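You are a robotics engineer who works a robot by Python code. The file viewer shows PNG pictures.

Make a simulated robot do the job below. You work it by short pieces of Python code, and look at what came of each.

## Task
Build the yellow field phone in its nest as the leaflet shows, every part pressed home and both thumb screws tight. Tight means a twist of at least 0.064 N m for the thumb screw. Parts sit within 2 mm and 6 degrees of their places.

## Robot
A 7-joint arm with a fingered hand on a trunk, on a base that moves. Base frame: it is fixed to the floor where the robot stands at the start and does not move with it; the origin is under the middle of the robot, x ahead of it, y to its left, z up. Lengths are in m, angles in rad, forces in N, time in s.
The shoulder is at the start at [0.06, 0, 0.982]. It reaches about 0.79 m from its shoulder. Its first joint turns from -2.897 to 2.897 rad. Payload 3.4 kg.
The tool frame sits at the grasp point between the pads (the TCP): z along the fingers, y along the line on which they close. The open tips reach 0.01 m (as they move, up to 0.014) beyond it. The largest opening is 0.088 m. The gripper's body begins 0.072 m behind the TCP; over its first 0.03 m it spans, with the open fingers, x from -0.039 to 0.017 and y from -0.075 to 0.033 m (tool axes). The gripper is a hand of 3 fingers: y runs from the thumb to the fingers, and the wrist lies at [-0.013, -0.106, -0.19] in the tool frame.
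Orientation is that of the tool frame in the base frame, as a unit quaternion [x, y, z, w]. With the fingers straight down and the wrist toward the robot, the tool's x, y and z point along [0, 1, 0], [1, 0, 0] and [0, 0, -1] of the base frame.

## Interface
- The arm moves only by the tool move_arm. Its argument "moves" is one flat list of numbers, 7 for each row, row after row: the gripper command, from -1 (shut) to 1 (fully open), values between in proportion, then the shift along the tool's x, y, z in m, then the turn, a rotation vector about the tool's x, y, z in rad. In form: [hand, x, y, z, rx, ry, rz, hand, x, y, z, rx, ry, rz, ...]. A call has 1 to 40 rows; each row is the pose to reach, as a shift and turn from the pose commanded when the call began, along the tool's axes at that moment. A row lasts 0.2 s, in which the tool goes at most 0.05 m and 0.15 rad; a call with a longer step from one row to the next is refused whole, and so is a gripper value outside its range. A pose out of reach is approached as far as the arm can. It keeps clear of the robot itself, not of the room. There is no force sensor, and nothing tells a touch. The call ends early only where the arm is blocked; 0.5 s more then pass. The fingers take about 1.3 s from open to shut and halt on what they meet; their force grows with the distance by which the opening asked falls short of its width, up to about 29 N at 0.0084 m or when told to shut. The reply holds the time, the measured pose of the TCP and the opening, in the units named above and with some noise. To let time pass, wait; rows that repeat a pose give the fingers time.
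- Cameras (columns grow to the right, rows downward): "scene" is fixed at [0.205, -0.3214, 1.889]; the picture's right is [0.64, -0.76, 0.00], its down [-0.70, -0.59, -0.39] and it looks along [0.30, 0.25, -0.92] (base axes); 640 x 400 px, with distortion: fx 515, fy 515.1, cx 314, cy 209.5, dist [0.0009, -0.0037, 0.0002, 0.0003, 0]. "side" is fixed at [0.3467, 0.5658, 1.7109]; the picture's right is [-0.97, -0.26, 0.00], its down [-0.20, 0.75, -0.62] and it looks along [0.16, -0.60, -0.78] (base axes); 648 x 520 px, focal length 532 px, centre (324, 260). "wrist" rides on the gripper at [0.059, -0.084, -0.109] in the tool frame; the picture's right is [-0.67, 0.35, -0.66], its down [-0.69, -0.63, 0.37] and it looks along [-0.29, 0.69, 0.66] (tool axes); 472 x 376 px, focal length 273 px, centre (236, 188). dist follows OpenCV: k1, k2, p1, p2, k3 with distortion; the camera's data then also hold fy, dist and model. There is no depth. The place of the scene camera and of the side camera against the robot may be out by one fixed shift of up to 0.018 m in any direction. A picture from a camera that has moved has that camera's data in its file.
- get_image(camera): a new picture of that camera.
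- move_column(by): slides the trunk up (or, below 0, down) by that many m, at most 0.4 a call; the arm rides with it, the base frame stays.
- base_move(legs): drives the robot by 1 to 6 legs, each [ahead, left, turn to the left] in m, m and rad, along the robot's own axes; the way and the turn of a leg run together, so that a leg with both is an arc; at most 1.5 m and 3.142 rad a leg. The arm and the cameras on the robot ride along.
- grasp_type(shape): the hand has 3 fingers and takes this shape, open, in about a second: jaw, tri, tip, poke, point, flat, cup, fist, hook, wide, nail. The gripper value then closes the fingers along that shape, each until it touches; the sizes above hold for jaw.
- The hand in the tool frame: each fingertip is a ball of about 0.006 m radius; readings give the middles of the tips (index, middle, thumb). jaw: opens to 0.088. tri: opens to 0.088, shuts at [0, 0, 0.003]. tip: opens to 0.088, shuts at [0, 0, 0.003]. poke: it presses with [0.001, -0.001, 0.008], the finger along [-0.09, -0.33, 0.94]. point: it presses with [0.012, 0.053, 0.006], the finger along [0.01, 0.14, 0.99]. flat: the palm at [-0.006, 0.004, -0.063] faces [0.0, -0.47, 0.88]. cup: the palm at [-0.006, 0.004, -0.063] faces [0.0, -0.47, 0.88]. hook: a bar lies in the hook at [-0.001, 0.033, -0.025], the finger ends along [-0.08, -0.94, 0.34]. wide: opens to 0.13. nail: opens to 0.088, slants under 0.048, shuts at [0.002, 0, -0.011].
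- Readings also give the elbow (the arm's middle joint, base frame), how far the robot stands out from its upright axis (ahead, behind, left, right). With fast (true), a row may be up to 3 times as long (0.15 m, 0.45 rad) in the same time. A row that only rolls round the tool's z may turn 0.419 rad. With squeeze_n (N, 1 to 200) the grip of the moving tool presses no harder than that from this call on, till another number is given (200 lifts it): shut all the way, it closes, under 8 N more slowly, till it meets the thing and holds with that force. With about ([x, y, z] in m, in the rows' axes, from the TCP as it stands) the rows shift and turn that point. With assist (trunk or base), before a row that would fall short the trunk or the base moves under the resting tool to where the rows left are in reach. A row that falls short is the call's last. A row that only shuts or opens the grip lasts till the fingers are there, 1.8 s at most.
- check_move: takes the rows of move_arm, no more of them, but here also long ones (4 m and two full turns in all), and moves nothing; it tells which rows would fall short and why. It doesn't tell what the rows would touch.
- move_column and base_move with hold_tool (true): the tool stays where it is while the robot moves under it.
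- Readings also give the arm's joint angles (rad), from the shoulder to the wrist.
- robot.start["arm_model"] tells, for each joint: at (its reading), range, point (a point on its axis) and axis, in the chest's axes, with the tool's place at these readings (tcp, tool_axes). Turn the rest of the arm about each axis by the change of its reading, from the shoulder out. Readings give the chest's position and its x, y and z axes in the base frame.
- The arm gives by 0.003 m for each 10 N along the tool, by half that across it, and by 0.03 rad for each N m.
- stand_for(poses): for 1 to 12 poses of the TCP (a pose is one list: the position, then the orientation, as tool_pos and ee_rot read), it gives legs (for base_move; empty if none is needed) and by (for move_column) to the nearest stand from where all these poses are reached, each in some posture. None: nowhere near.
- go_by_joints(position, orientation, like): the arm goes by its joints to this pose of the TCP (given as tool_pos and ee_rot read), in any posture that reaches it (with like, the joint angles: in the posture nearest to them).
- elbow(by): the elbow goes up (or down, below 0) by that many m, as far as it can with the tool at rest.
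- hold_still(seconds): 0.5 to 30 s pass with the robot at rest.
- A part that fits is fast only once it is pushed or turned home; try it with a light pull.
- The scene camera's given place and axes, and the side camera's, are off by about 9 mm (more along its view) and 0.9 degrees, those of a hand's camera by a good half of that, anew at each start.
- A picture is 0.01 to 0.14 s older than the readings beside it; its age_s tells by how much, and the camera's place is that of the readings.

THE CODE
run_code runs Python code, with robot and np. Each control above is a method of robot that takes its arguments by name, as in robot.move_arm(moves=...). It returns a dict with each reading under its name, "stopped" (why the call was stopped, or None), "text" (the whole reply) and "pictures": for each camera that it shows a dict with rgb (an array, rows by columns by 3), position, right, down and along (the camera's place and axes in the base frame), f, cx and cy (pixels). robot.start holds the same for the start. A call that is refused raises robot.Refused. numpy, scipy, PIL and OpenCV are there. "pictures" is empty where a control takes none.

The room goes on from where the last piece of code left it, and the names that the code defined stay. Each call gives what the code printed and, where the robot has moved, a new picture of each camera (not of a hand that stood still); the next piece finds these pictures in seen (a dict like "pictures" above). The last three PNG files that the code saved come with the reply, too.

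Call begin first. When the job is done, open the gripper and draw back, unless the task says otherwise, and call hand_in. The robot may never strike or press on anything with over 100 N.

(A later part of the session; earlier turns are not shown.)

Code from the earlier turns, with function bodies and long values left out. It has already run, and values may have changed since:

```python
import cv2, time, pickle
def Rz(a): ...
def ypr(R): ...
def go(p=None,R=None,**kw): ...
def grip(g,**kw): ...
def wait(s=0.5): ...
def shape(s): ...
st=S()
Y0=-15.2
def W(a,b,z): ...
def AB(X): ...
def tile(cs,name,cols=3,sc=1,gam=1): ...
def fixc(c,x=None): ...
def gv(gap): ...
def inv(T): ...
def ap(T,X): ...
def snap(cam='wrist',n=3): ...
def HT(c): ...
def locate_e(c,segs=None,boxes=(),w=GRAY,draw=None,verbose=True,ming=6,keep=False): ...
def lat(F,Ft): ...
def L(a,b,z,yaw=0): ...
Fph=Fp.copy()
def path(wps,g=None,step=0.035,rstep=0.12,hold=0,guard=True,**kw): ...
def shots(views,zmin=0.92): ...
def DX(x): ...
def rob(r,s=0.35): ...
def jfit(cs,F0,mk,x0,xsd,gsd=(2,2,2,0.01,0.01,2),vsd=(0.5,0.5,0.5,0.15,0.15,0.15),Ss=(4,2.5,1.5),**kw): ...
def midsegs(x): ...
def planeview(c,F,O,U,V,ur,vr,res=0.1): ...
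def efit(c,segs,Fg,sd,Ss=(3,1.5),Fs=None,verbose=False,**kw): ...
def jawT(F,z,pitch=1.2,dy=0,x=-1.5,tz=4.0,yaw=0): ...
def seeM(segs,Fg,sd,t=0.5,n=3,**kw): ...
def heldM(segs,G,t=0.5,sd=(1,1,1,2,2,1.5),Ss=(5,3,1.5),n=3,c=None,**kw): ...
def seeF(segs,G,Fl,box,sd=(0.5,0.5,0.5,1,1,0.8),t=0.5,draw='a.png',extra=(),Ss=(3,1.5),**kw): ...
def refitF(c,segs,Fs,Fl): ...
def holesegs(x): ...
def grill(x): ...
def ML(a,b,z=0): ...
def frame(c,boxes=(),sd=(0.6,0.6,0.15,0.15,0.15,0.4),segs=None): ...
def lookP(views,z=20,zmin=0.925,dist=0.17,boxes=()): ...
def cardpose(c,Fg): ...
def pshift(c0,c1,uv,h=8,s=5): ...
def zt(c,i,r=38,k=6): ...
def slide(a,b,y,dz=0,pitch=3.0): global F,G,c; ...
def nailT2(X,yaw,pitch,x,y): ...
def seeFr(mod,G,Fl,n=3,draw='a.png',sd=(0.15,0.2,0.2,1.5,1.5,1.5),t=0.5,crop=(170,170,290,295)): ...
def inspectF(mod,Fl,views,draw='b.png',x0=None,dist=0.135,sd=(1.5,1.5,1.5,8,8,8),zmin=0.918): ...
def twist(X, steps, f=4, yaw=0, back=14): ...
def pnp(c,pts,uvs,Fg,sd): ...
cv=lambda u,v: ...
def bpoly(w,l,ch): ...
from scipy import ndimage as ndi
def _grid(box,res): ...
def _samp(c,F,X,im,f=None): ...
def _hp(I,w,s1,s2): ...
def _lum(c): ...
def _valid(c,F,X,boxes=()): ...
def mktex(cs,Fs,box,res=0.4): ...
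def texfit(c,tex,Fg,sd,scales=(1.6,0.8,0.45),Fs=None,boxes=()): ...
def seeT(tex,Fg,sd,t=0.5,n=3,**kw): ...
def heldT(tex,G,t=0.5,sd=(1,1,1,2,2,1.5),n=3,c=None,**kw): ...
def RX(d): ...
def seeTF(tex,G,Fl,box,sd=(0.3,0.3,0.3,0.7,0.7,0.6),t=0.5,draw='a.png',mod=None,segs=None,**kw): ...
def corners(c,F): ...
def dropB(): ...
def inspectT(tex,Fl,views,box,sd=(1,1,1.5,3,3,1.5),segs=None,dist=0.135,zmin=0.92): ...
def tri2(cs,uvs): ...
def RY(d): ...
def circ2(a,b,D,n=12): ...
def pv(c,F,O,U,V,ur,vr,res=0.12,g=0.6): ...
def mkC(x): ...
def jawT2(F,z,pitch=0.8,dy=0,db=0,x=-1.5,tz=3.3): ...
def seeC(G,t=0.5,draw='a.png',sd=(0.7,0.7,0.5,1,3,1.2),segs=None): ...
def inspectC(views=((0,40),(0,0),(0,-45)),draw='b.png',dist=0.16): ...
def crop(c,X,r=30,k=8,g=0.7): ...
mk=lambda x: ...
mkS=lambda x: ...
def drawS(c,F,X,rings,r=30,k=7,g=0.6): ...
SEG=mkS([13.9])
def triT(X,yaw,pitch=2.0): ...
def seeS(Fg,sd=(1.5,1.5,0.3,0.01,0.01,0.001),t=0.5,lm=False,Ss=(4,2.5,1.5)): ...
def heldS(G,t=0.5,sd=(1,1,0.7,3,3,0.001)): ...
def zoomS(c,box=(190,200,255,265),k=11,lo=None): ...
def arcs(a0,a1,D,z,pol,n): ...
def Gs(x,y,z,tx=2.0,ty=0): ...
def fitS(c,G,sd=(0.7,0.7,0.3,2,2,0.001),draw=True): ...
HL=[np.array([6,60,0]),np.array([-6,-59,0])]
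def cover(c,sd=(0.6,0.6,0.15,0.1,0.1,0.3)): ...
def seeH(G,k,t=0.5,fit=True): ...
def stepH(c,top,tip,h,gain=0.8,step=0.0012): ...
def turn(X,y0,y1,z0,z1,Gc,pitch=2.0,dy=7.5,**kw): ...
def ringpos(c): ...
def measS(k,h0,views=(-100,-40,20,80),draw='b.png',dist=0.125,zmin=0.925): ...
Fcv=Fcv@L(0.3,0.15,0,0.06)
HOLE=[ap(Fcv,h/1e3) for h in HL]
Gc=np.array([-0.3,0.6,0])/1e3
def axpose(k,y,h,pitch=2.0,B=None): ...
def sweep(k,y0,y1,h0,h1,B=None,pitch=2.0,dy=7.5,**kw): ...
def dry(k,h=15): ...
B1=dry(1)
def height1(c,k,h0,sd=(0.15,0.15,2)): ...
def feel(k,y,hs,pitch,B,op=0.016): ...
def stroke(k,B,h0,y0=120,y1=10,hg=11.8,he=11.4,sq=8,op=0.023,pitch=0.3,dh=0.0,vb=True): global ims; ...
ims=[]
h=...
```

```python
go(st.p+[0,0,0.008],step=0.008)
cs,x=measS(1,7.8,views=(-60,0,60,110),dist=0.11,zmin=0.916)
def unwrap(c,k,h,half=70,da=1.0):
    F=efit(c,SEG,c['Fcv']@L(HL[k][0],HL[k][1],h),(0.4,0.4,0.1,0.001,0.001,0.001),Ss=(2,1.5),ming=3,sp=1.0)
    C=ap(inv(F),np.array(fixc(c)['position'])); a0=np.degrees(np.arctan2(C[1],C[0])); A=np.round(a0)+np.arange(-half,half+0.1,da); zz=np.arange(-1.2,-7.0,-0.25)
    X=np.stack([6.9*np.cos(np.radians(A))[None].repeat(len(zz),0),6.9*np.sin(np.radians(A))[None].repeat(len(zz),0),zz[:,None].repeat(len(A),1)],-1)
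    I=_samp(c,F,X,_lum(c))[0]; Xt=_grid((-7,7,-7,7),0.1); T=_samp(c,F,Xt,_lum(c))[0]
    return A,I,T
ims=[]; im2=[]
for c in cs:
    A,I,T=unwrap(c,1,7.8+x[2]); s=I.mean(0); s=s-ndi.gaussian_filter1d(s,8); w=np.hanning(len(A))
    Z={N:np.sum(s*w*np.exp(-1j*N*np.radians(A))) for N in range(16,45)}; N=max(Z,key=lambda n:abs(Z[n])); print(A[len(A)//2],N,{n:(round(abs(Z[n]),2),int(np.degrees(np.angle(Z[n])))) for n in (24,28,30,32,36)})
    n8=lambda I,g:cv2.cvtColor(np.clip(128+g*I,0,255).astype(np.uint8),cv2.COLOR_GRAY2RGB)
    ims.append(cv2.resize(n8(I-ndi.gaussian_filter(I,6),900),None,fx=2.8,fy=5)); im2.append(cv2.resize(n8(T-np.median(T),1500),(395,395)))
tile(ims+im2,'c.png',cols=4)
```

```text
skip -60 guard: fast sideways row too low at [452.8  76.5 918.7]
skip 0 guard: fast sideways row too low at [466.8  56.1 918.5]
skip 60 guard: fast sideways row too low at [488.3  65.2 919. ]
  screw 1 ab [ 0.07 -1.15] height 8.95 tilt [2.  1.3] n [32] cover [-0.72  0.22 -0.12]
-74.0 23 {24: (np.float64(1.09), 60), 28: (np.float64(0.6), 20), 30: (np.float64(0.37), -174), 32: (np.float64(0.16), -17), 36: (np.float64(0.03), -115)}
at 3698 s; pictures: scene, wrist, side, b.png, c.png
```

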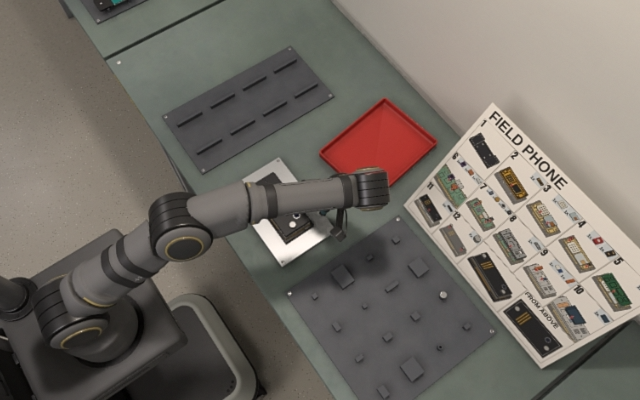

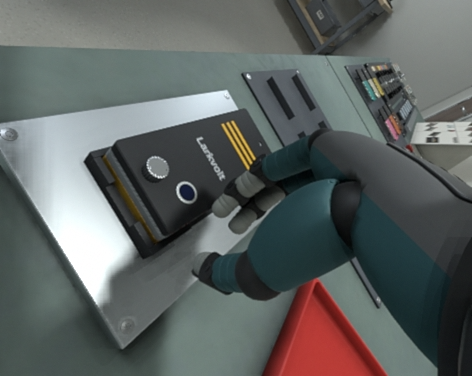

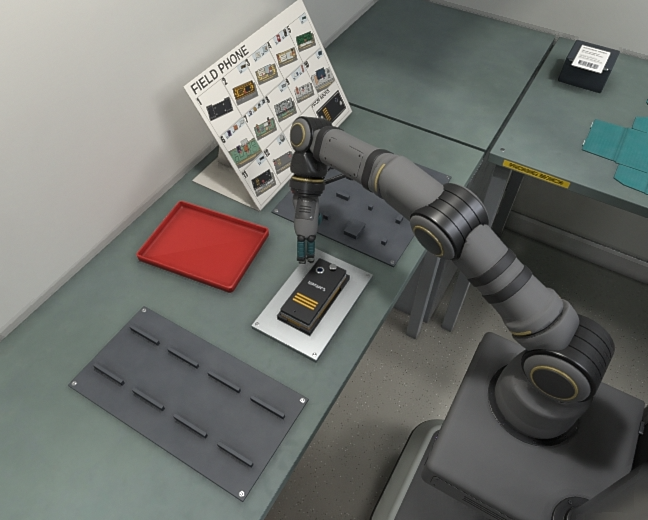

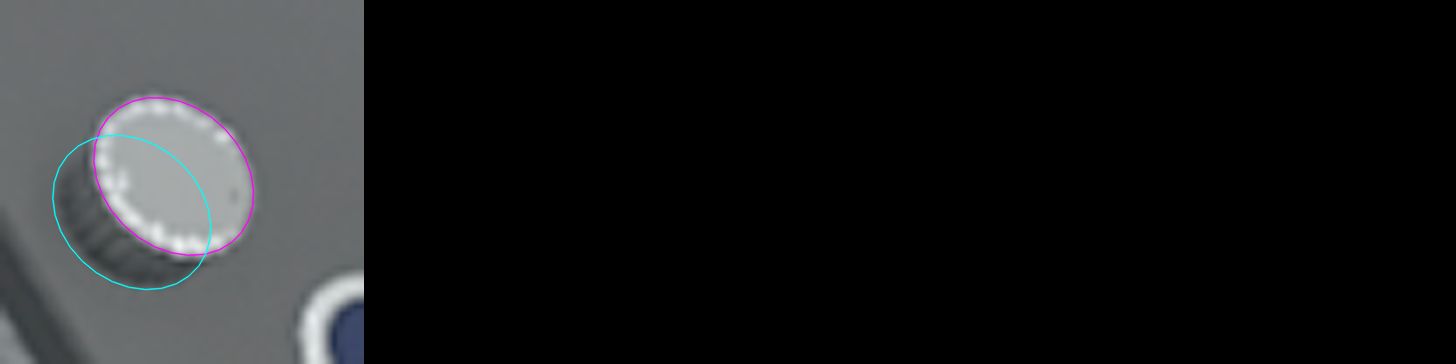

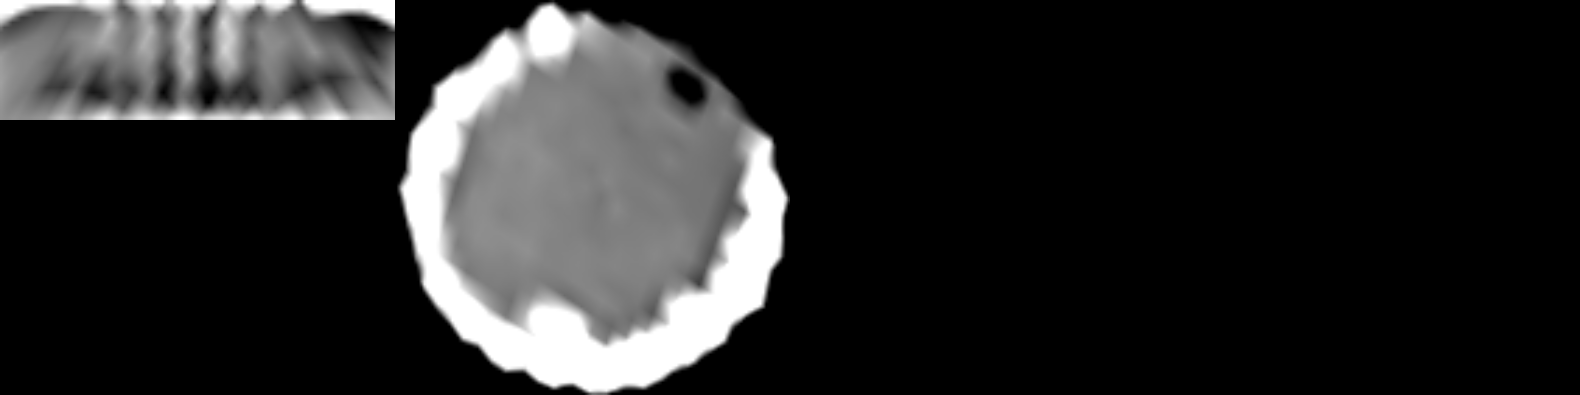

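```python
st.ph_top=0.9055
def knurl(cs,k,h,draw='c.png'):
    ims=[]; im2=[]; out=[]
    for c in cs:
        A,I,T=unwrap(c,k,h,half=50); s=I[2:-3].mean(0); s=s-ndi.gaussian_filter1d(s,8); w=np.hanning(len(A)); Z=np.sum(s*w*np.exp(-24j*np.radians(A)))
        out.append((-np.degrees(np.angle(Z))/24%15,abs(Z)))
        n8=lambda I,g:cv2.cvtColor(np.clip(128+g*I,0,255).astype(np.uint8),cv2.COLOR_GRAY2RGB)
        ims.append(cv2.resize(n8(I-ndi.gaussian_filter(I,6),900),None,fx=3.5,fy=5)); im2.append(cv2.resize(n8(T-np.median(T),900),(353,353)))
    print('  knurl phase',[(round(a,1),round(b,1)) for a,b in np.array(out).tolist()])
    if draw: tile(ims+im2,draw,cols=len(cs))
    return np.array(out)
cs,x=measS(1,7.8,views=(110,60,0,-60),dist=0.11,zmin=0.917)
kn=knurl(cs,1,7.8+x[2])
```

```text
screw 1 ab [-0.03  0.05] height 7.78 tilt [ 1.5 -0.6] n [32, 32, 32, 23] cover [-0.48  0.21 -0.03]
  knurl phase [(12.6, 1.3), (12.9, 1.1), (13.6, 1.4), (0.2, 1.2)]
at 3708 s; pictures: scene, wrist, side, b.png, c.png
```

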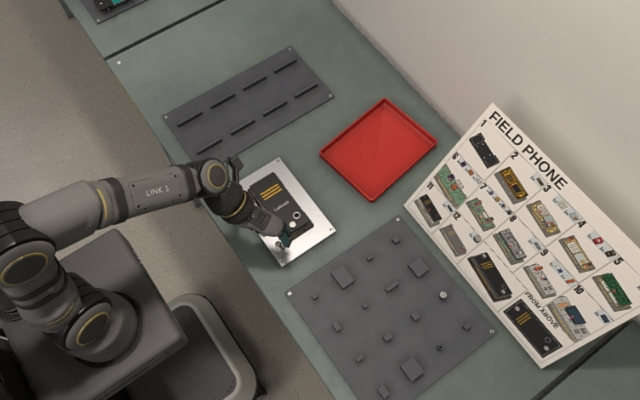

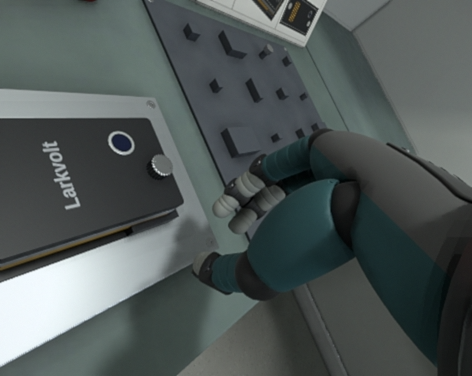

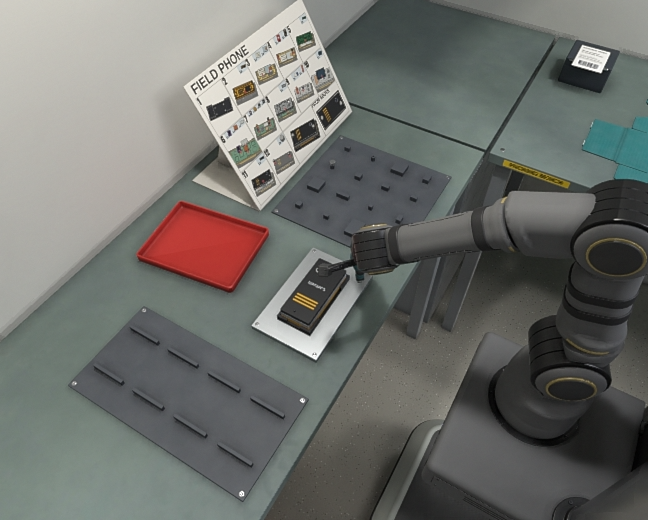

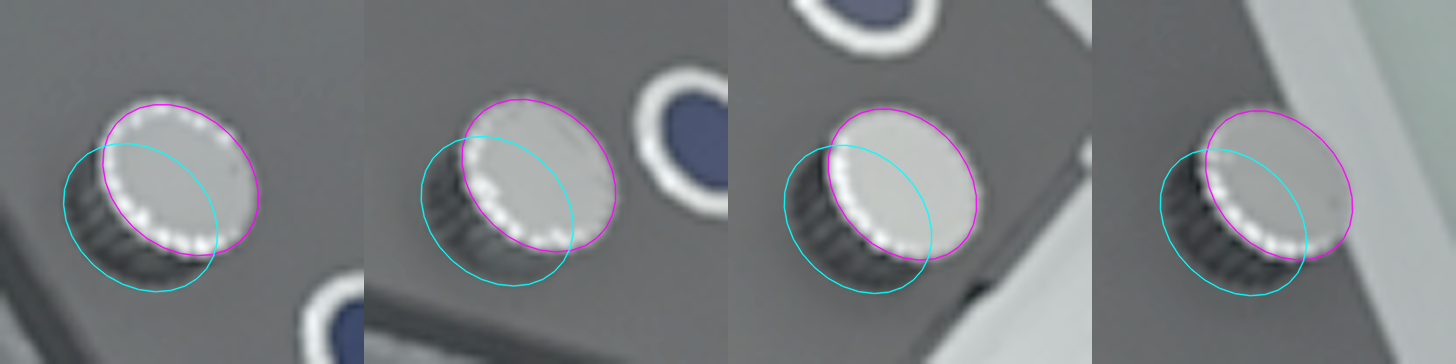

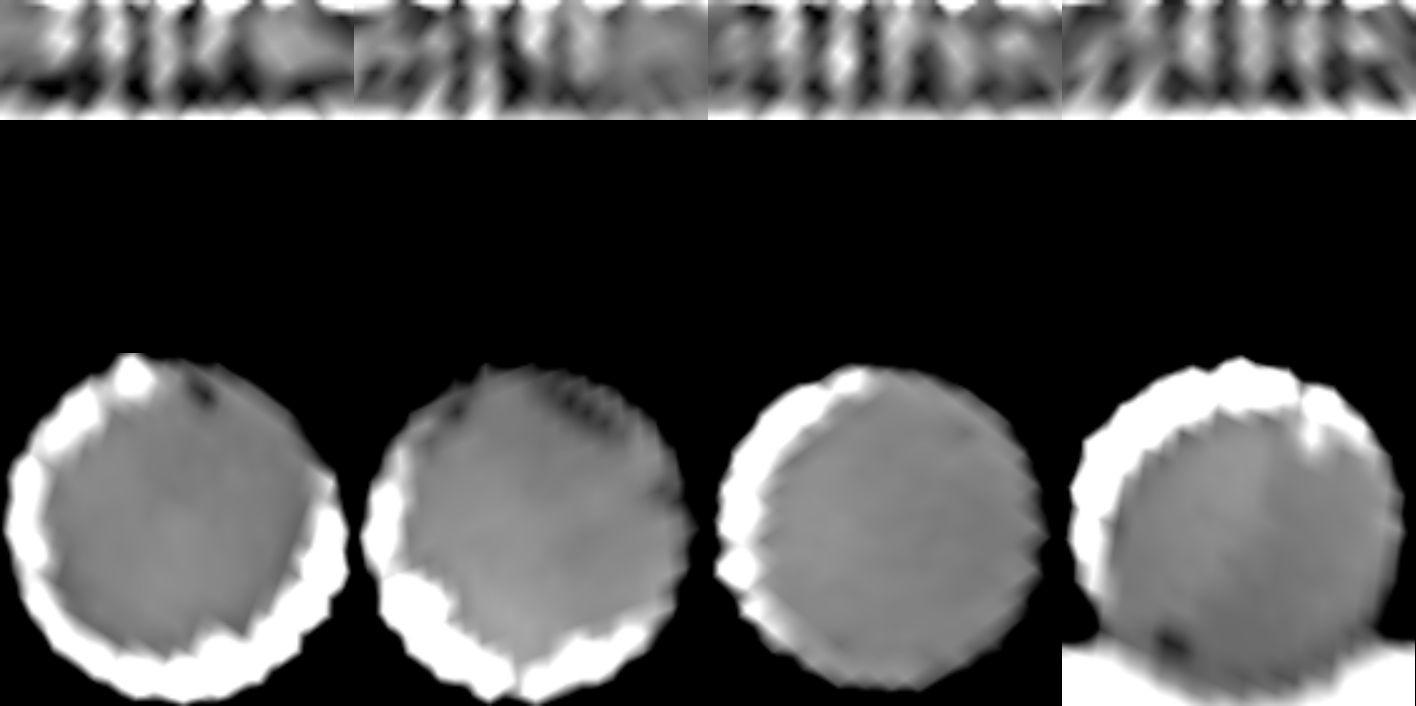

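```python
def phaseH(c,k,a_rng=(-25,22),zr=(-2.0,-6.5)):
    # knurl phase (world angle mod 15) from the bit of wall seen between index and thumb; the centre is searched
    F0_=c['Fcv']@L(HL[k][0],HL[k][1],7.8); xt=inv(F0_)[:3,:3]@c['Rt'][:,0]; a0=np.degrees(np.arctan2(xt[1],xt[0]))
    A=a0+np.arange(a_rng[0],a_rng[1]+15,1.0); zz=np.arange(zr[0],zr[1],-0.25)
    X=np.stack([6.9*np.cos(np.radians(A))[None].repeat(len(zz),0),6.9*np.sin(np.radians(A))[None].repeat(len(zz),0),zz[:,None].repeat(len(A),1)],-1)
    I=_samp(c,F0_,X,_lum(c))[0]; s=I.mean(0); s=s-ndi.gaussian_filter1d(s,6); Z=np.sum(s*np.hanning(len(A))*np.exp(-24j*np.radians(A)))
    return -np.degrees(np.angle(Z))/24%15,abs(Z)
def twistlog(k,B,y0,ys,h,pitch,sq=None,ask=None,op=0.022):
    global ims
    q_,R=axpose(k,y0,24,pitch,B); go(np.r_[st.p[:2],max(st.p[2],q_[2])],step=0.006); path([(q_,R)]); grip(gv(op),squeeze_n=200)
    go(*axpose(k,y0,13,pitch,B),step=0.004); go(*axpose(k,y0,h+0.8,pitch,B),step=0.0015)
    if ask is None: grip(-1,squeeze_n=sq)
    else: grip(gv(ask),squeeze_n=200)
    go(*axpose(k,y0,h,pitch,B),step=0.001); yp=y0; out=[]
    for y in [y0]+list(ys):
        if y!=yp: sweep(k,yp,y,h,h,B,pitch=pitch,dy=4); yp=y
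        wait(0.5); c=snap(n=3); cover(c); ph,am=phaseH(c,k); out.append(c)
        print('  ',y,'phase %.1f (%.2f)'%(ph,am),'hand',(ap(inv(c['Fcv']),c['P']+c['Rt']@Gc)*1e3-HL[k]).round(1),'gap',st.last['finger_gap'],(c['tips']*1e3).round(1).tolist(),'cover',lat(c['Fcv'],Fcv)[[0,1,2,5]].round(2))
        ims.append(zoomS(c,k=5))
    return out
ims=[]
out=twistlog(1,B1,115,[109,103,97,91,85,79,73,67,61],9.6,3.0,sq=15)
grip(gv(0.022),squeeze_n=200); go(st.p+[0,0,0.014],step=0.004)
tile(ims,'a.png',cols=5)
```

```text
efit: nothing
   115 phase 1.8 (0.28) hand [-0.8  1.5 11.3] gap 0.0052 [[6.7, 7.5, 2.7], [-6.7, 6.4, 2.9], [0.6, -12.1, 2.2]] cover [0. 0. 0. 0.]
efit: nothing
   109 phase 4.2 (0.24) hand [-0.6  1.6 11.5] gap 0.0052 [[7.7, 6.6, 2.9], [-6.8, 6.9, 2.6], [-0.9, -12.5, 2.0]] cover [0. 0. 0. 0.]
   103 phase 9.2 (0.27) hand [-0.2  1.1 11.2] gap 0.0053 [[7.7, 6.6, 2.9], [-8.6, 6.1, 2.0], [-1.1, -12.2, 2.5]] cover [-0.58  0.38  0.03  0.05]
   97 phase 11.6 (0.26) hand [ 0.3  0.9 11.1] gap 0.0046 [[7.7, 6.6, 2.9], [-9.2, 5.7, 2.0], [-0.9, -11.1, 1.5]] cover [-0.63  0.27  0.03  0.07]
   91 phase 9.7 (0.15) hand [ 1.1  1.1 11. ] gap 0.0051 [[7.2, 6.0, 2.8], [-7.3, 6.0, 2.8], [-1.0, -10.5, 1.9]] cover [-0.63  0.24  0.03  0.14]
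   85 phase 10.4 (0.11) hand [ 1.2  1.7 11.3] gap 0.0049 [[3.4, 6.9, 2.9], [-6.2, 6.1, 3.7], [-0.8, -12.2, 3.0]] cover [-0.35  0.2   0.04 -0.02]
   79 phase 14.2 (0.10) hand [ 1.7 -1.7 12.3] gap 0.0032 [[6.3, 8.4, 4.4], [-8.0, -1.6, -1.1], [1.4, -10.9, 2.7]] cover [0.18 2.13 0.21 0.45]
   73 phase 11.6 (0.15) hand [ 0.8 -2.3 12.4] gap 0.003 [[6.5, 8.7, 4.3], [-8.5, -1.7, -0.4], [-0.5, -10.8, 1.7]] cover [0.56 2.21 0.23 0.66]
   67 phase 10.6 (0.15) hand [ 1.1 -2.2 12.3] gap 0.0029 [[7.6, 8.7, 3.3], [-8.3, -1.7, -0.7], [-0.7, -11.3, 1.6]] cover [0.32 2.14 0.2  0.6 ]
   61 phase 10.5 (0.25) hand [ 1.9 -2.3 12.4] gap 0.0039 [[7.6, 8.7, 3.3], [-7.9, -1.9, -1.9], [-0.7, -11.3, 1.6]] cover [0.   2.04 0.17 0.19]
at 3735 s; pictures: scene, wrist, side, a.png
```

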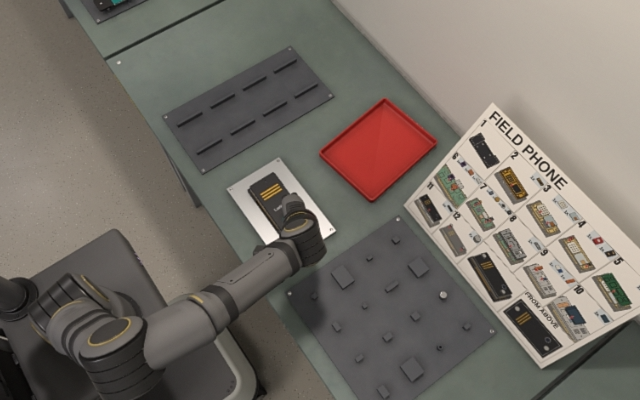

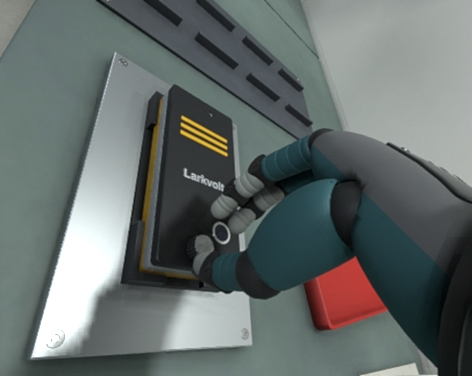

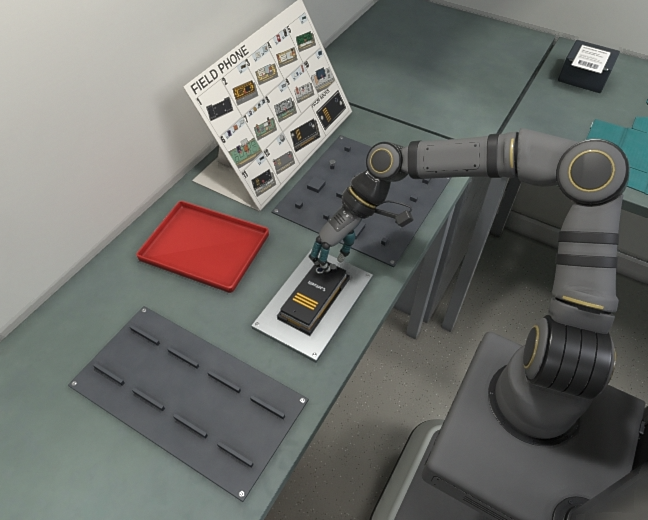

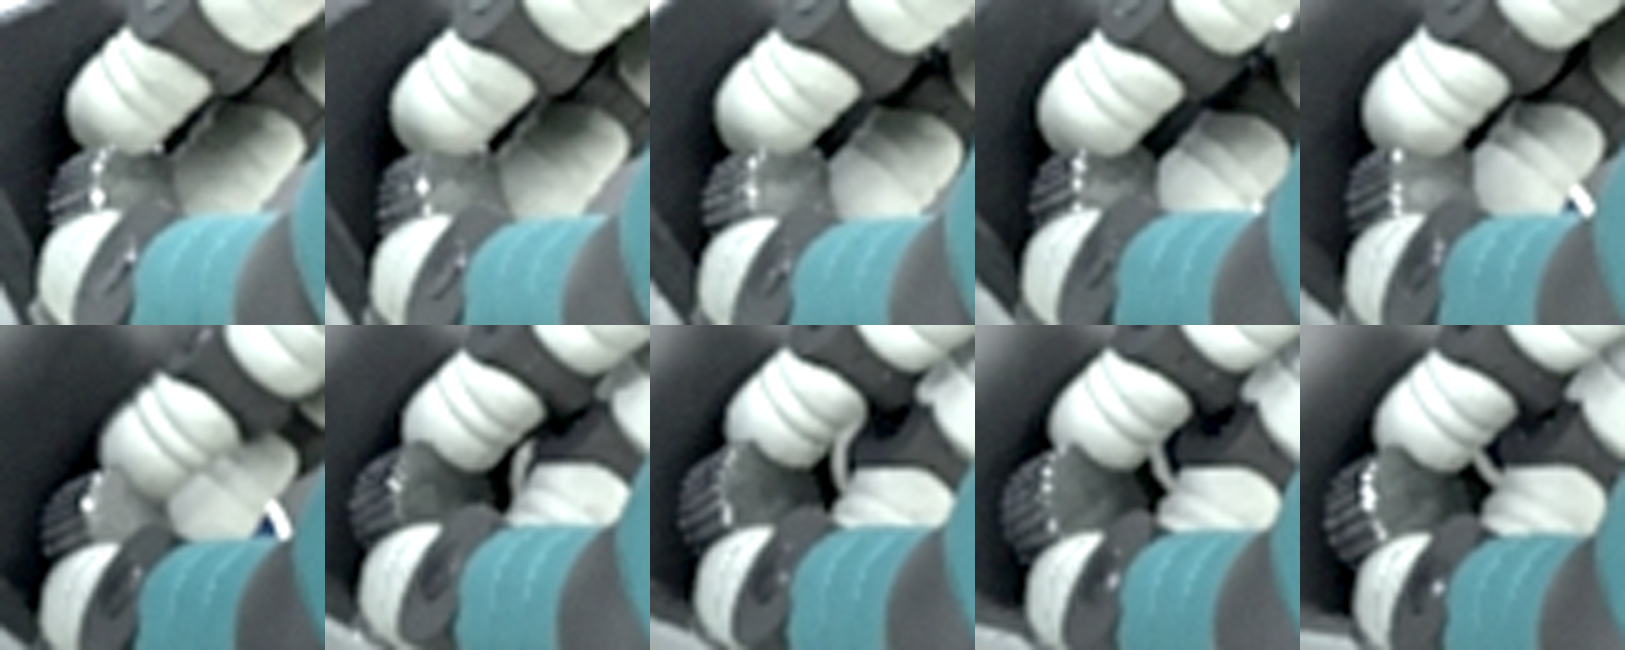

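```python
go(st.p+[0,0,0.008],step=0.008)
cs=inspectC(views=((0,30),(0,-10)),draw='a.png')
cs,x=measS(1,7.8,views=(60,110),dist=0.11,zmin=0.917,draw=None)
kn=knurl(cs,1,7.8,draw=None)
```

```text
[-0.5   0.27 -0.26  0.23  0.26  0.23] [155.     0.09]
   [-0.15  0.19 -0.45 -0.15  0.08  0.1 ] [155.     0.15]
  mean [-0.33  0.23 -0.35  0.04  0.17  0.16]
  screw 1 ab [-0.16 -0.3 ] height 8.19 tilt [2.3 1. ] n [32, 32] cover [-0.76  0.31 -0.02]
  knurl phase [(0.2, 0.6), (13.9, 0.1)]
at 3747 s; pictures: scene, wrist, side, a.png
```

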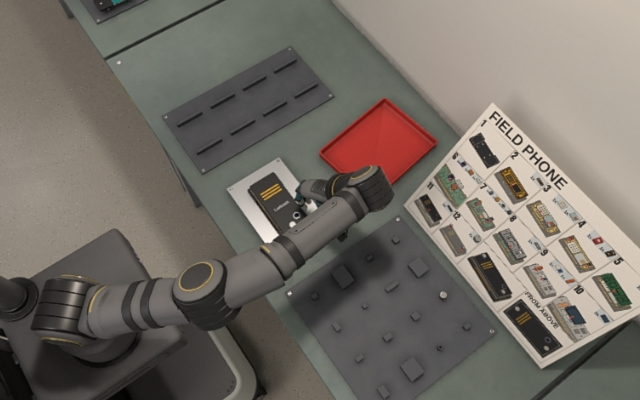

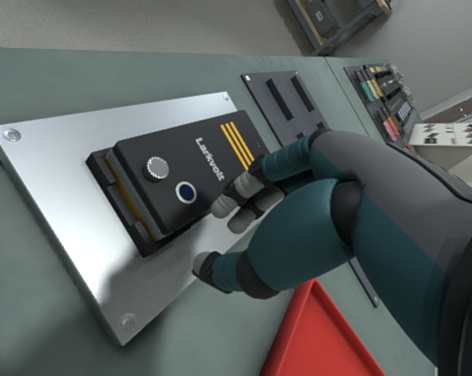

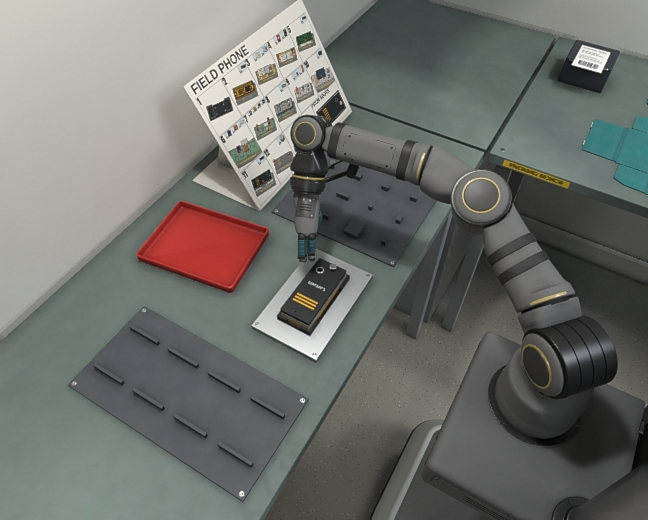

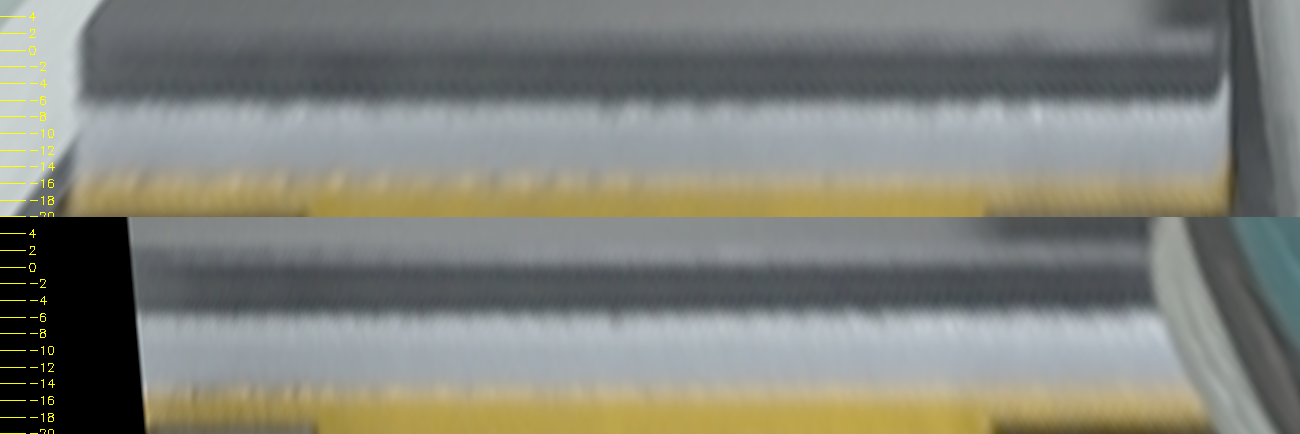

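```python
Fcv=Fcv@L(-0.35,0.2,0,0.0); HOLE=[ap(Fcv,h/1e3) for h in HL]
KV=(30,0,-30,-60)
def kphase(k,views=KV,draw=None,h=7.8):
    X=HOLE[k]+[0,0,h/1e3]; cs=shots([(X,y,(170,165),0.11) for y in views],0.917)
    for c in cs: cover(c,sd=(0.5,0.5,0.1,0.05,0.05,0.2))
    o=knurl(cs,k,h,draw); Z=np.sum(o[:,1]*np.exp(2j*np.pi*o[:,0]/15)); print('  phase %.1f  strength %.1f of %.1f'%(np.angle(Z)/2/np.pi*15%15,abs(Z),o[:,1].sum())); return o
o0=kphase(1)
go(np.r_[st.p[:2],0.925]); shape('nail'); grip(gv(0.020),squeeze_n=200)
Gc=np.array([2.6,-1.2,-3.55])/1e3
q_,R=axpose(1,100,20,2.5,B1); path([(q_,R)]); go(*axpose(1,100,3,2.5,B1),step=0.004); ims=[]
for h_ in (1.0,0,-1.0):
    go(*axpose(1,100,h_,2.5,B1),step=0.001); wait(0.5); c=snap(n=3); cover(c); print(h_,(ap(inv(c['Fcv']),c['P']+c['Rt']@Gc)*1e3-HL[1]).round(1),(ap(inv(c['Fcv'])@HT(c),c['tips'])*1e3-HL[1]).round(1).tolist()); ims.append(zoomS(c,box=(185,180,275,275),k=5))
tile(ims,'a.png',cols=3)
```

```text
knurl phase [(1.3, 1.1), (13.1, 1.4), (14.3, 1.0), (14.3, 1.1)]
  phase 14.4  strength 4.0 of 4.5
1.0 [1.  1.8 2.5] [[-1.7, 17.9, 10.9], [11.2, 0.2, 37.8], [4.6, -13.5, 10.4]]
0 [0.8 1.9 1.1] [[-1.9, 18.0, 9.5], [11.1, 0.4, 36.4], [4.4, -13.4, 9.1]]
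-1.0 [0.8 1.8 0.8] [[-1.9, 17.9, 9.1], [11.1, 0.3, 36.1], [4.4, -13.4, 8.7]]
at 3771 s; pictures: scene, wrist, side, a.png
```

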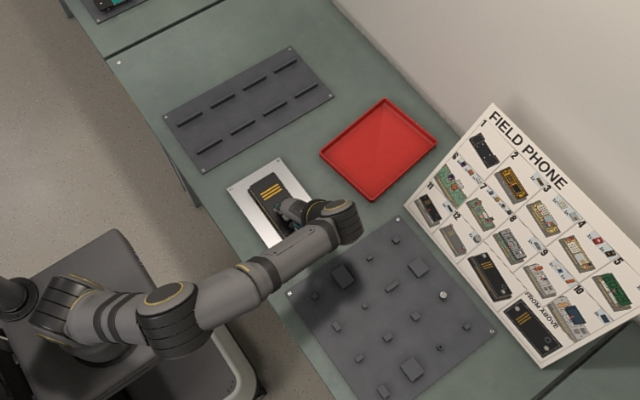

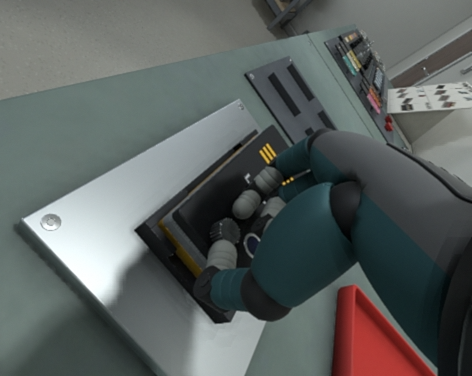

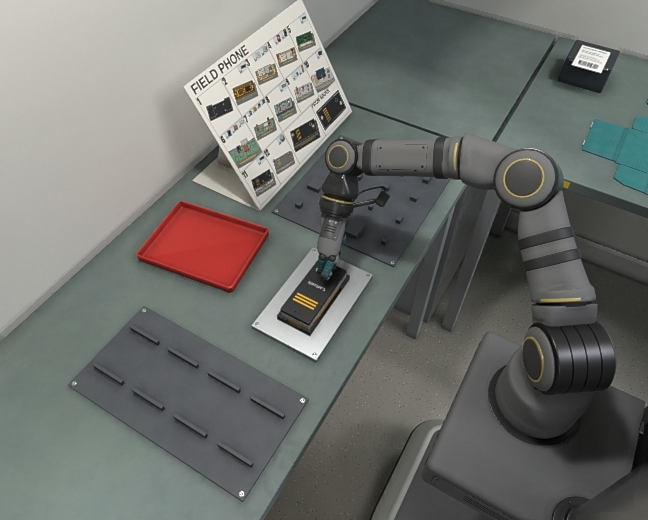

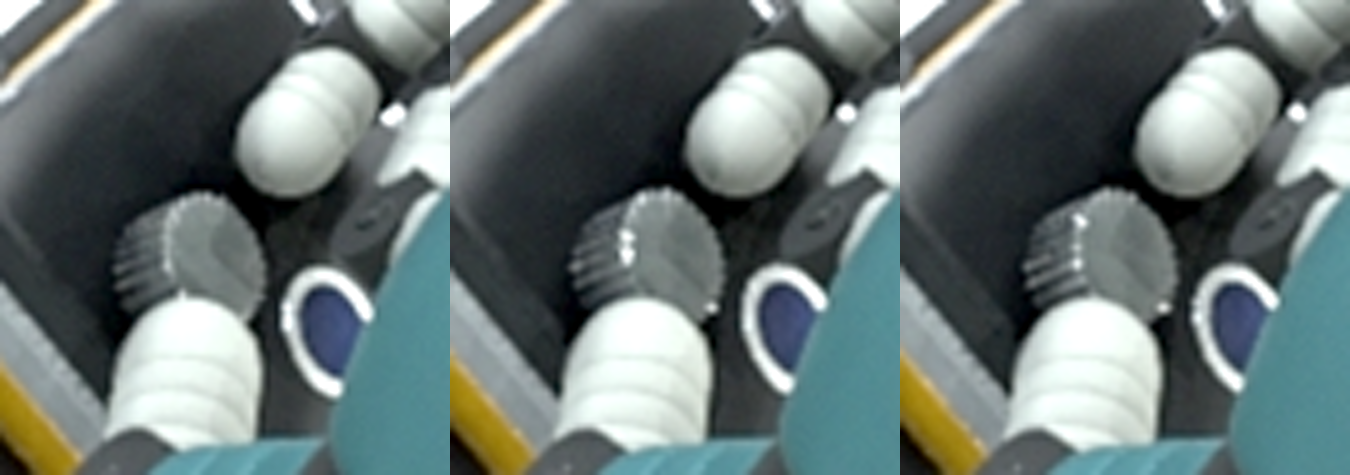

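```python
ims=[]
def nowpos(k,c=None):
    if c is None: wait(0.5); c=snap(n=3); cover(c)
    e=ap(inv(c['Fcv']),c['P']+c['Rt']@Gc)*1e3-HL[k]; print('  hand',e.round(1),'tips',(ap(inv(c['Fcv'])@HT(c),c['tips'][[0,2]])*1e3-HL[k]).round(1).tolist(),(c['tips'][[0,2]]*1e3).round(1).tolist(),'gap',st.last['finger_gap'],'h-cmd',(AB(c['P']-c['cp'])*1e3).round(1)); return c,e
go(st.p+W(-0.8,-1.8,2.0)/1e3,step=0.002); c,e=nowpos(1)
for i in range(3):
    go(st.p+W(-0.5*e[0],-0.5*e[1],-1.2)/1e3,step=0.001); c,e=nowpos(1); ims.append(zoomS(c,box=(185,180,275,275),k=5))
tile(ims,'a.png',cols=3)
```

```text
hand [-0.6  0.4  2.2] tips [[-3.4, 16.5, 10.5], [3.0, -14.9, 10.1]] [[2.3, 15.5, -11.2], [1.8, -16.5, -12.1]] gap 0.0201 h-cmd [-0.5  1.6  1.5]
  hand [-0.  -0.1  0.5] tips [[-2.7, 16.1, 8.9], [3.6, -15.3, 8.4]] [[2.3, 15.5, -11.2], [1.8, -16.5, -12.1]] gap 0.0201 h-cmd [-0.2  1.5  1.1]
  hand [-0.1 -0.   0.3] tips [[-2.8, 16.1, 8.6], [3.5, -15.3, 8.1]] [[2.3, 15.5, -11.2], [1.8, -16.5, -12.1]] gap 0.0201 h-cmd [-0.4  1.5  2. ]
  hand [ 0.   0.1 -0.5] tips [[-2.7, 16.2, 7.9], [4.5, -14.6, 7.4]] [[2.3, 15.5, -11.2], [0.9, -16.1, -12.0]] gap 0.0198 h-cmd [-0.6  1.6  2.4]
at 3776 s; pictures: scene, wrist, side, a.png
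```

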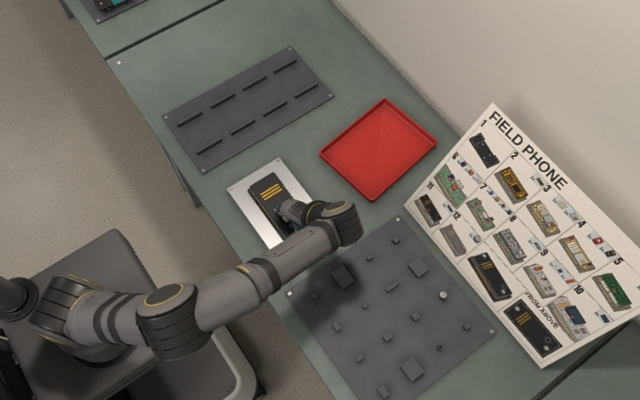

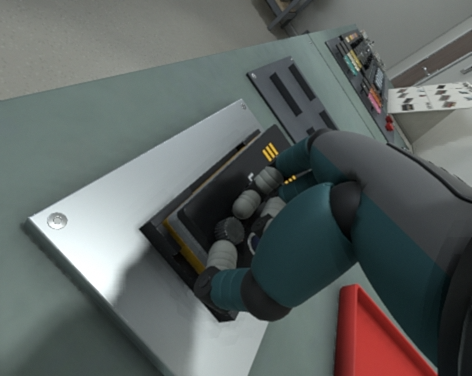

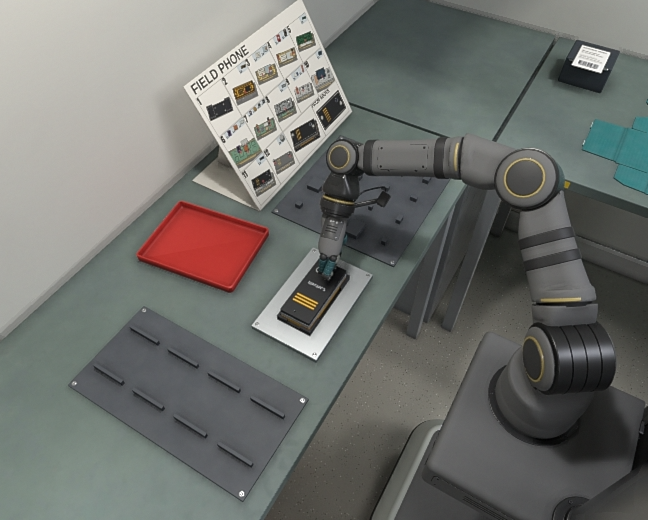

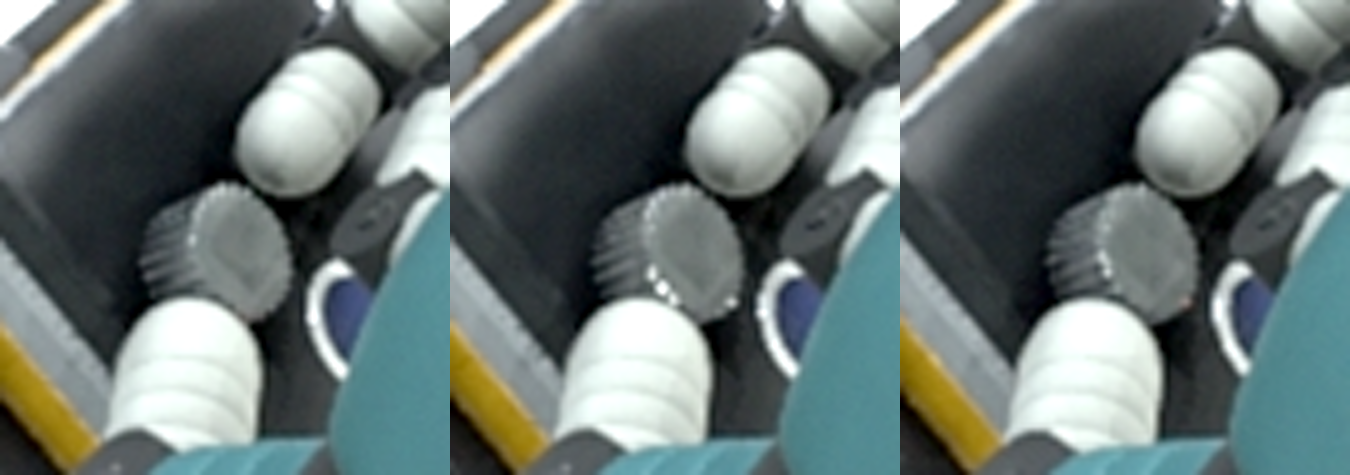

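```python
def rot_here(k,d,dz=0,dxy=(0,0)):
    X=st.p+st.R@Gc; Q=Rz(d); return path([(X+W(dxy[0],dxy[1],dz)/1e3-Q@st.R@Gc,Q@st.R)],step=0.001,rstep=0.05,guard=False)
def lookN(k,tag=''):
    c,e=nowpos(k); ph,am=phaseH(c,k,a_rng=(-35,5),zr=(-1.5,-6.5)); print('     ',tag,'phase %.1f (%.2f)'%(ph,am),'cover',lat(c['Fcv'],Fcv)[[0,1,2,5]].round(2)); ims.append(zoomS(c,box=(195,185,265,270),k=4.5)); return c,e
ims=[]; c,e=lookN(1,'open'); CS=[c]
grip(-1,squeeze_n=15); c,e=lookN(1,'shut'); CS.append(c)
for i in range(8):
    rot_here(1,-5); c,e=lookN(1,str(-5*(i+1))); CS.append(c)
    if st.last['finger_gap']<0.003: break
tile(ims,'a.png',cols=5)
```

```text
hand [ 0.1  0.2 -0.3] tips [[-2.7, 16.3, 8.0], [3.4, -14.3, 7.6]] [[2.3, 15.5, -11.2], [2.0, -15.7, -12.1]] gap 0.0198 h-cmd [-0.5  1.7  2.6]
      open phase 0.3 (0.03) cover [-0.73 -0.3  -0.04  0.11]
  hand [-0.8  0.1 -0.7] tips [[-2.5, 9.1, 7.3], [2.8, -10.9, 7.5]] [[2.6, 8.3, -11.1], [1.1, -12.4, -12.2]] gap 0.0093 h-cmd [-0.8  1.5  2.3]
      shut phase 8.1 (0.11) cover [-0.09 -0.41 -0.04  0.06]
  hand [-1.2  0.2 -0.5] tips [[-2.0, 9.4, 7.4], [1.4, -11.1, 7.7]] [[2.6, 8.3, -11.1], [1.1, -12.4, -12.2]] gap 0.0093 h-cmd [-0.7  1.8  2.5]
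      -5 phase 12.4 (0.05) cover [ 0.26 -0.24  0.    0.12]
  hand [-0.8  0.2 -0.4] tips [[-0.8, 9.3, 7.5], [0.8, -11.4, 7.7]] [[2.6, 8.3, -11.1], [1.1, -12.4, -12.2]] gap 0.0093 h-cmd [-0.6  1.5  2.5]
      -10 phase 1.9 (0.07) cover [ 0.19 -0.44 -0.01 -0.06]
  hand [ 0.1  0.1 -0.4] tips [[0.7, 9.2, 7.5], [-0.3, -12.3, 7.8]] [[2.6, 8.3, -11.1], [2.1, -13.2, -12.3]] gap 0.0094 h-cmd [-0.3  1.4  2.4]
      -15 phase 14.0 (0.09) cover [-0.2  -0.48 -0.03 -0.18]
  hand [ 0.2  0.4 -0.6] tips [[1.7, 9.4, 7.4], [-0.3, -11.9, 7.0]] [[2.6, 8.3, -11.1], [1.0, -13.1, -11.6]] gap 0.0094 h-cmd [-0.   4.1  2.5]
      -20 phase 11.3 (0.05) cover [-0.19  1.96  0.21 -0.07]
  hand [ 0.1 -0.5 -0.2] tips [[2.5, 8.4, 7.7], [-3.1, -12.5, 7.7]] [[2.6, 8.3, -11.1], [2.7, -13.3, -11.9]] gap 0.0094 h-cmd [0.2 1.4 2.7]
      -25 phase 6.9 (0.04) cover [-0.09  0.1   0.11  0.17]
  hand [ 0.4  0.  -0.7] tips [[3.5, 8.7, 7.2], [-2.1, -12.0, 7.7]] [[2.6, 8.3, -11.1], [1.0, -13.0, -12.5]] gap 0.0094 h-cmd [0.3 1.4 2.2]
      -30 phase 12.7 (0.03) cover [-0.06 -0.38  0.03 -0.13]
  hand [-0.1  0.2 -0.5] tips [[3.8, 8.5, 7.4], [-4.5, -10.9, 7.6]] [[2.6, 8.3, -11.1], [2.0, -12.8, -12.1]] gap 0.0092 h-cmd [-0.2  1.6  2.4]
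      -35 phase 8.8 (0.10) cover [ 0.   -0.34  0.04 -0.13]
  hand [-0.3  0.1 -0.6] tips [[4.2, 8.1, 7.4], [-4.9, -11.4, 6.8]] [[2.6, 8.3, -11.1], [1.0, -13.1, -11.4]] gap 0.0092 h-cmd [-0.2  1.7  2.4]
      -40 phase 12.9 (0.02) cover [ 0.1  -0.11  0.02 -0.01]
at 3790 s; pictures: scene, wrist, side, a.png
```

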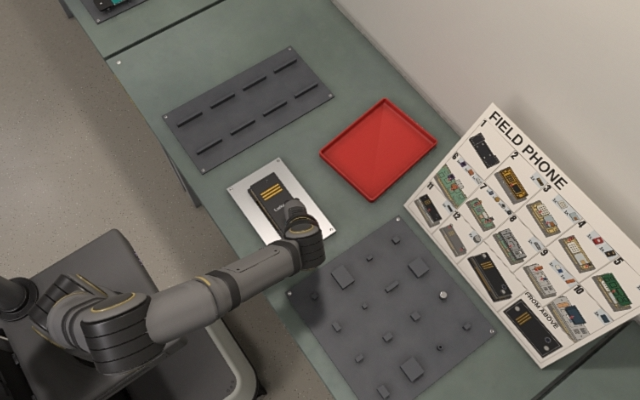

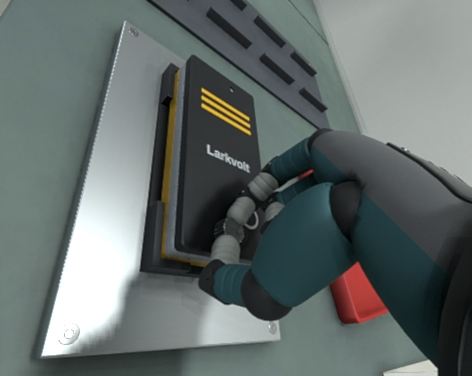

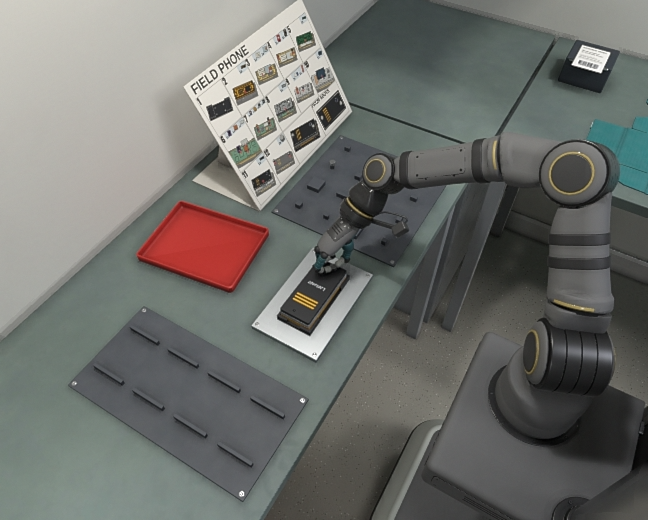

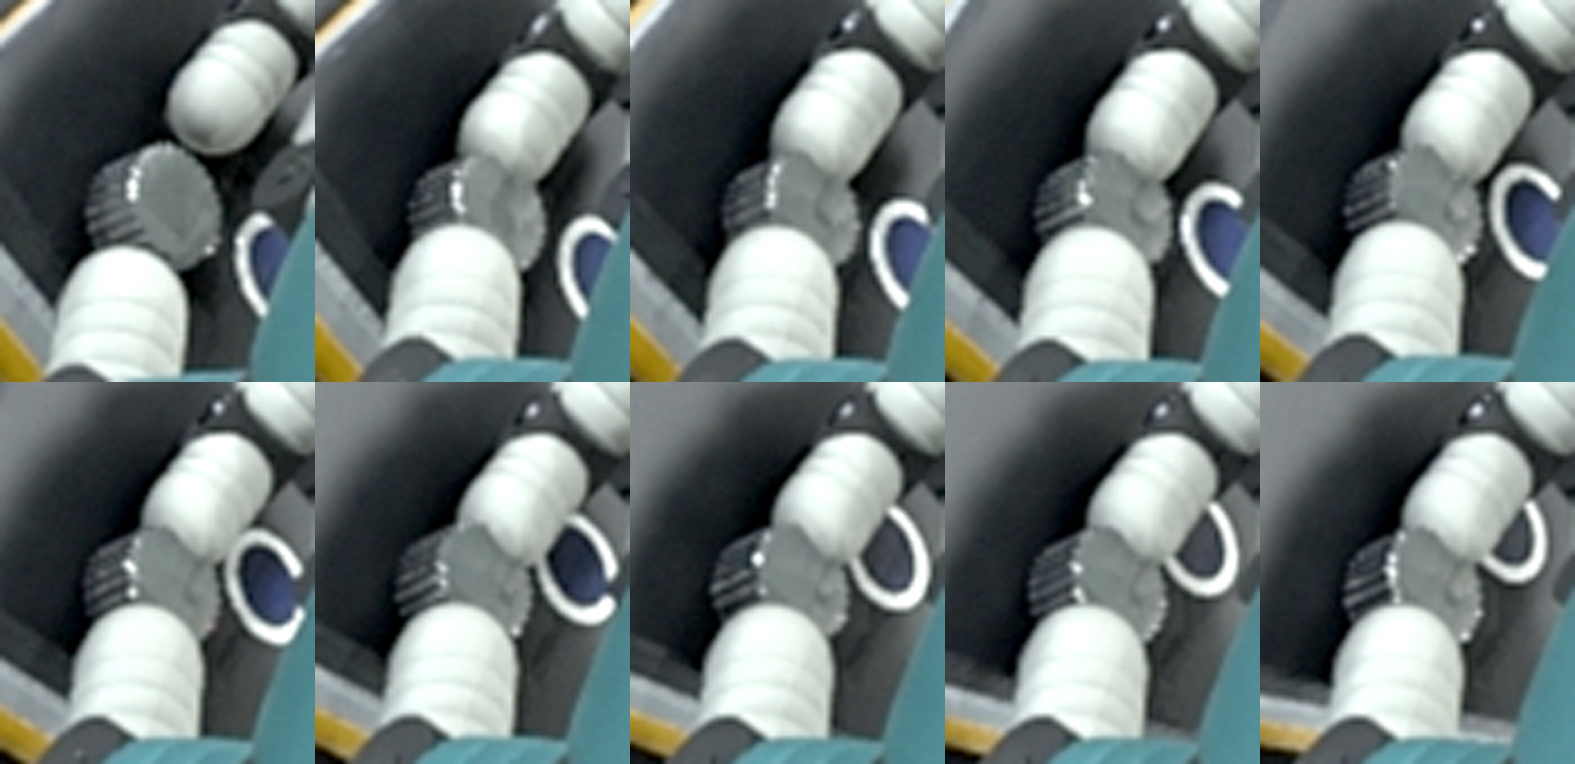

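```python
def strip(c,G,a0=-60,a1=60,z0=1.5,z1=-9):
    A=np.arange(a0,a1,0.5); zz=np.arange(z0,z1,-0.1)
    X=np.stack([6.9*np.cos(np.radians(A))[None].repeat(len(zz),0),6.9*np.sin(np.radians(A))[None].repeat(len(zz),0),zz[:,None].repeat(len(A),1)],-1)
    return A,zz,_samp(c,HT(c)@G,X,_lum(c))[0]
Gn=Gs(2.4,-1.6,-11.7,2.5,0)
c=CS[1]; c2=dict(c,mask=np.zeros_like(c['mask']))
SN=arcs(-35,20,13.9,-0.2,1,4)+arcs(150,215,13.9,0,1,5)+arcs(-25,30,13.9,-7.6,1,4)
rows=[]; ims=[]
for c in CS[1:]:
    F=efit(dict(c,mask=np.zeros_like(c['mask'])),SN,HT(c)@Gn,(0.6,0.6,0.3,0.01,0.01,0.001),Ss=(2,1.5),ming=1.2,sp=0.8); G_=inv(HT(c))@F
    A,zz,I=strip(c,G_); m=(A>-32)&(A<28); s=I[(zz<-1.5)&(zz>-6)].mean(0); s=(s-ndi.gaussian_filter1d(s,12))[m]; Z=np.sum(s*np.hanning(m.sum())*np.exp(-24j*np.radians(A[m])))
    print((G_[:3,3]*1e3).round(2),np.round(st.fq,2),'hand phase %.1f (%.2f)'%(-np.degrees(np.angle(Z))/24%15,abs(Z)),'yaw %.1f'%(ypr(c['Rt'])[0]-Y0))
    rows.append(cv2.resize(cv2.cvtColor(np.clip(128+700*(I-ndi.gaussian_filter(I,12)),0,255).astype(np.uint8),cv2.COLOR_GRAY2RGB),None,fx=3,fy=1))
tile(rows,'c.png',cols=1)
```

```text
[  1.34  -1.32 -11.91] [15.    0.18] hand phase 2.6 (0.28) yaw 100.4
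[  1.43  -1.04 -11.9 ] [19.    0.15] hand phase 8.9 (0.23) yaw 95.2
[  1.74  -1.07 -11.9 ] [21.    0.15] hand phase 0.2 (0.24) yaw 90.0
[  2.63  -0.93 -11.84] [20.   0.3] hand phase 3.9 (0.34) yaw 85.2
[  2.82  -0.89 -11.8 ] [20.    0.19] hand phase 10.3 (0.10) yaw 80.0
[  3.15  -1.08 -11.7 ] [17.    0.39] hand phase 6.9 (0.26) yaw 75.1
[  3.11  -0.85 -11.8 ] [20.    0.27] hand phase 2.5 (0.15) yaw 70.1
[  2.8   -0.86 -11.87] [20.    0.28] hand phase 8.5 (0.34) yaw 64.8
[  2.7   -0.72 -11.89] [20.    0.24] hand phase 1.1 (0.18) yaw 60.2
at 3790 s; pictures: c.png
```

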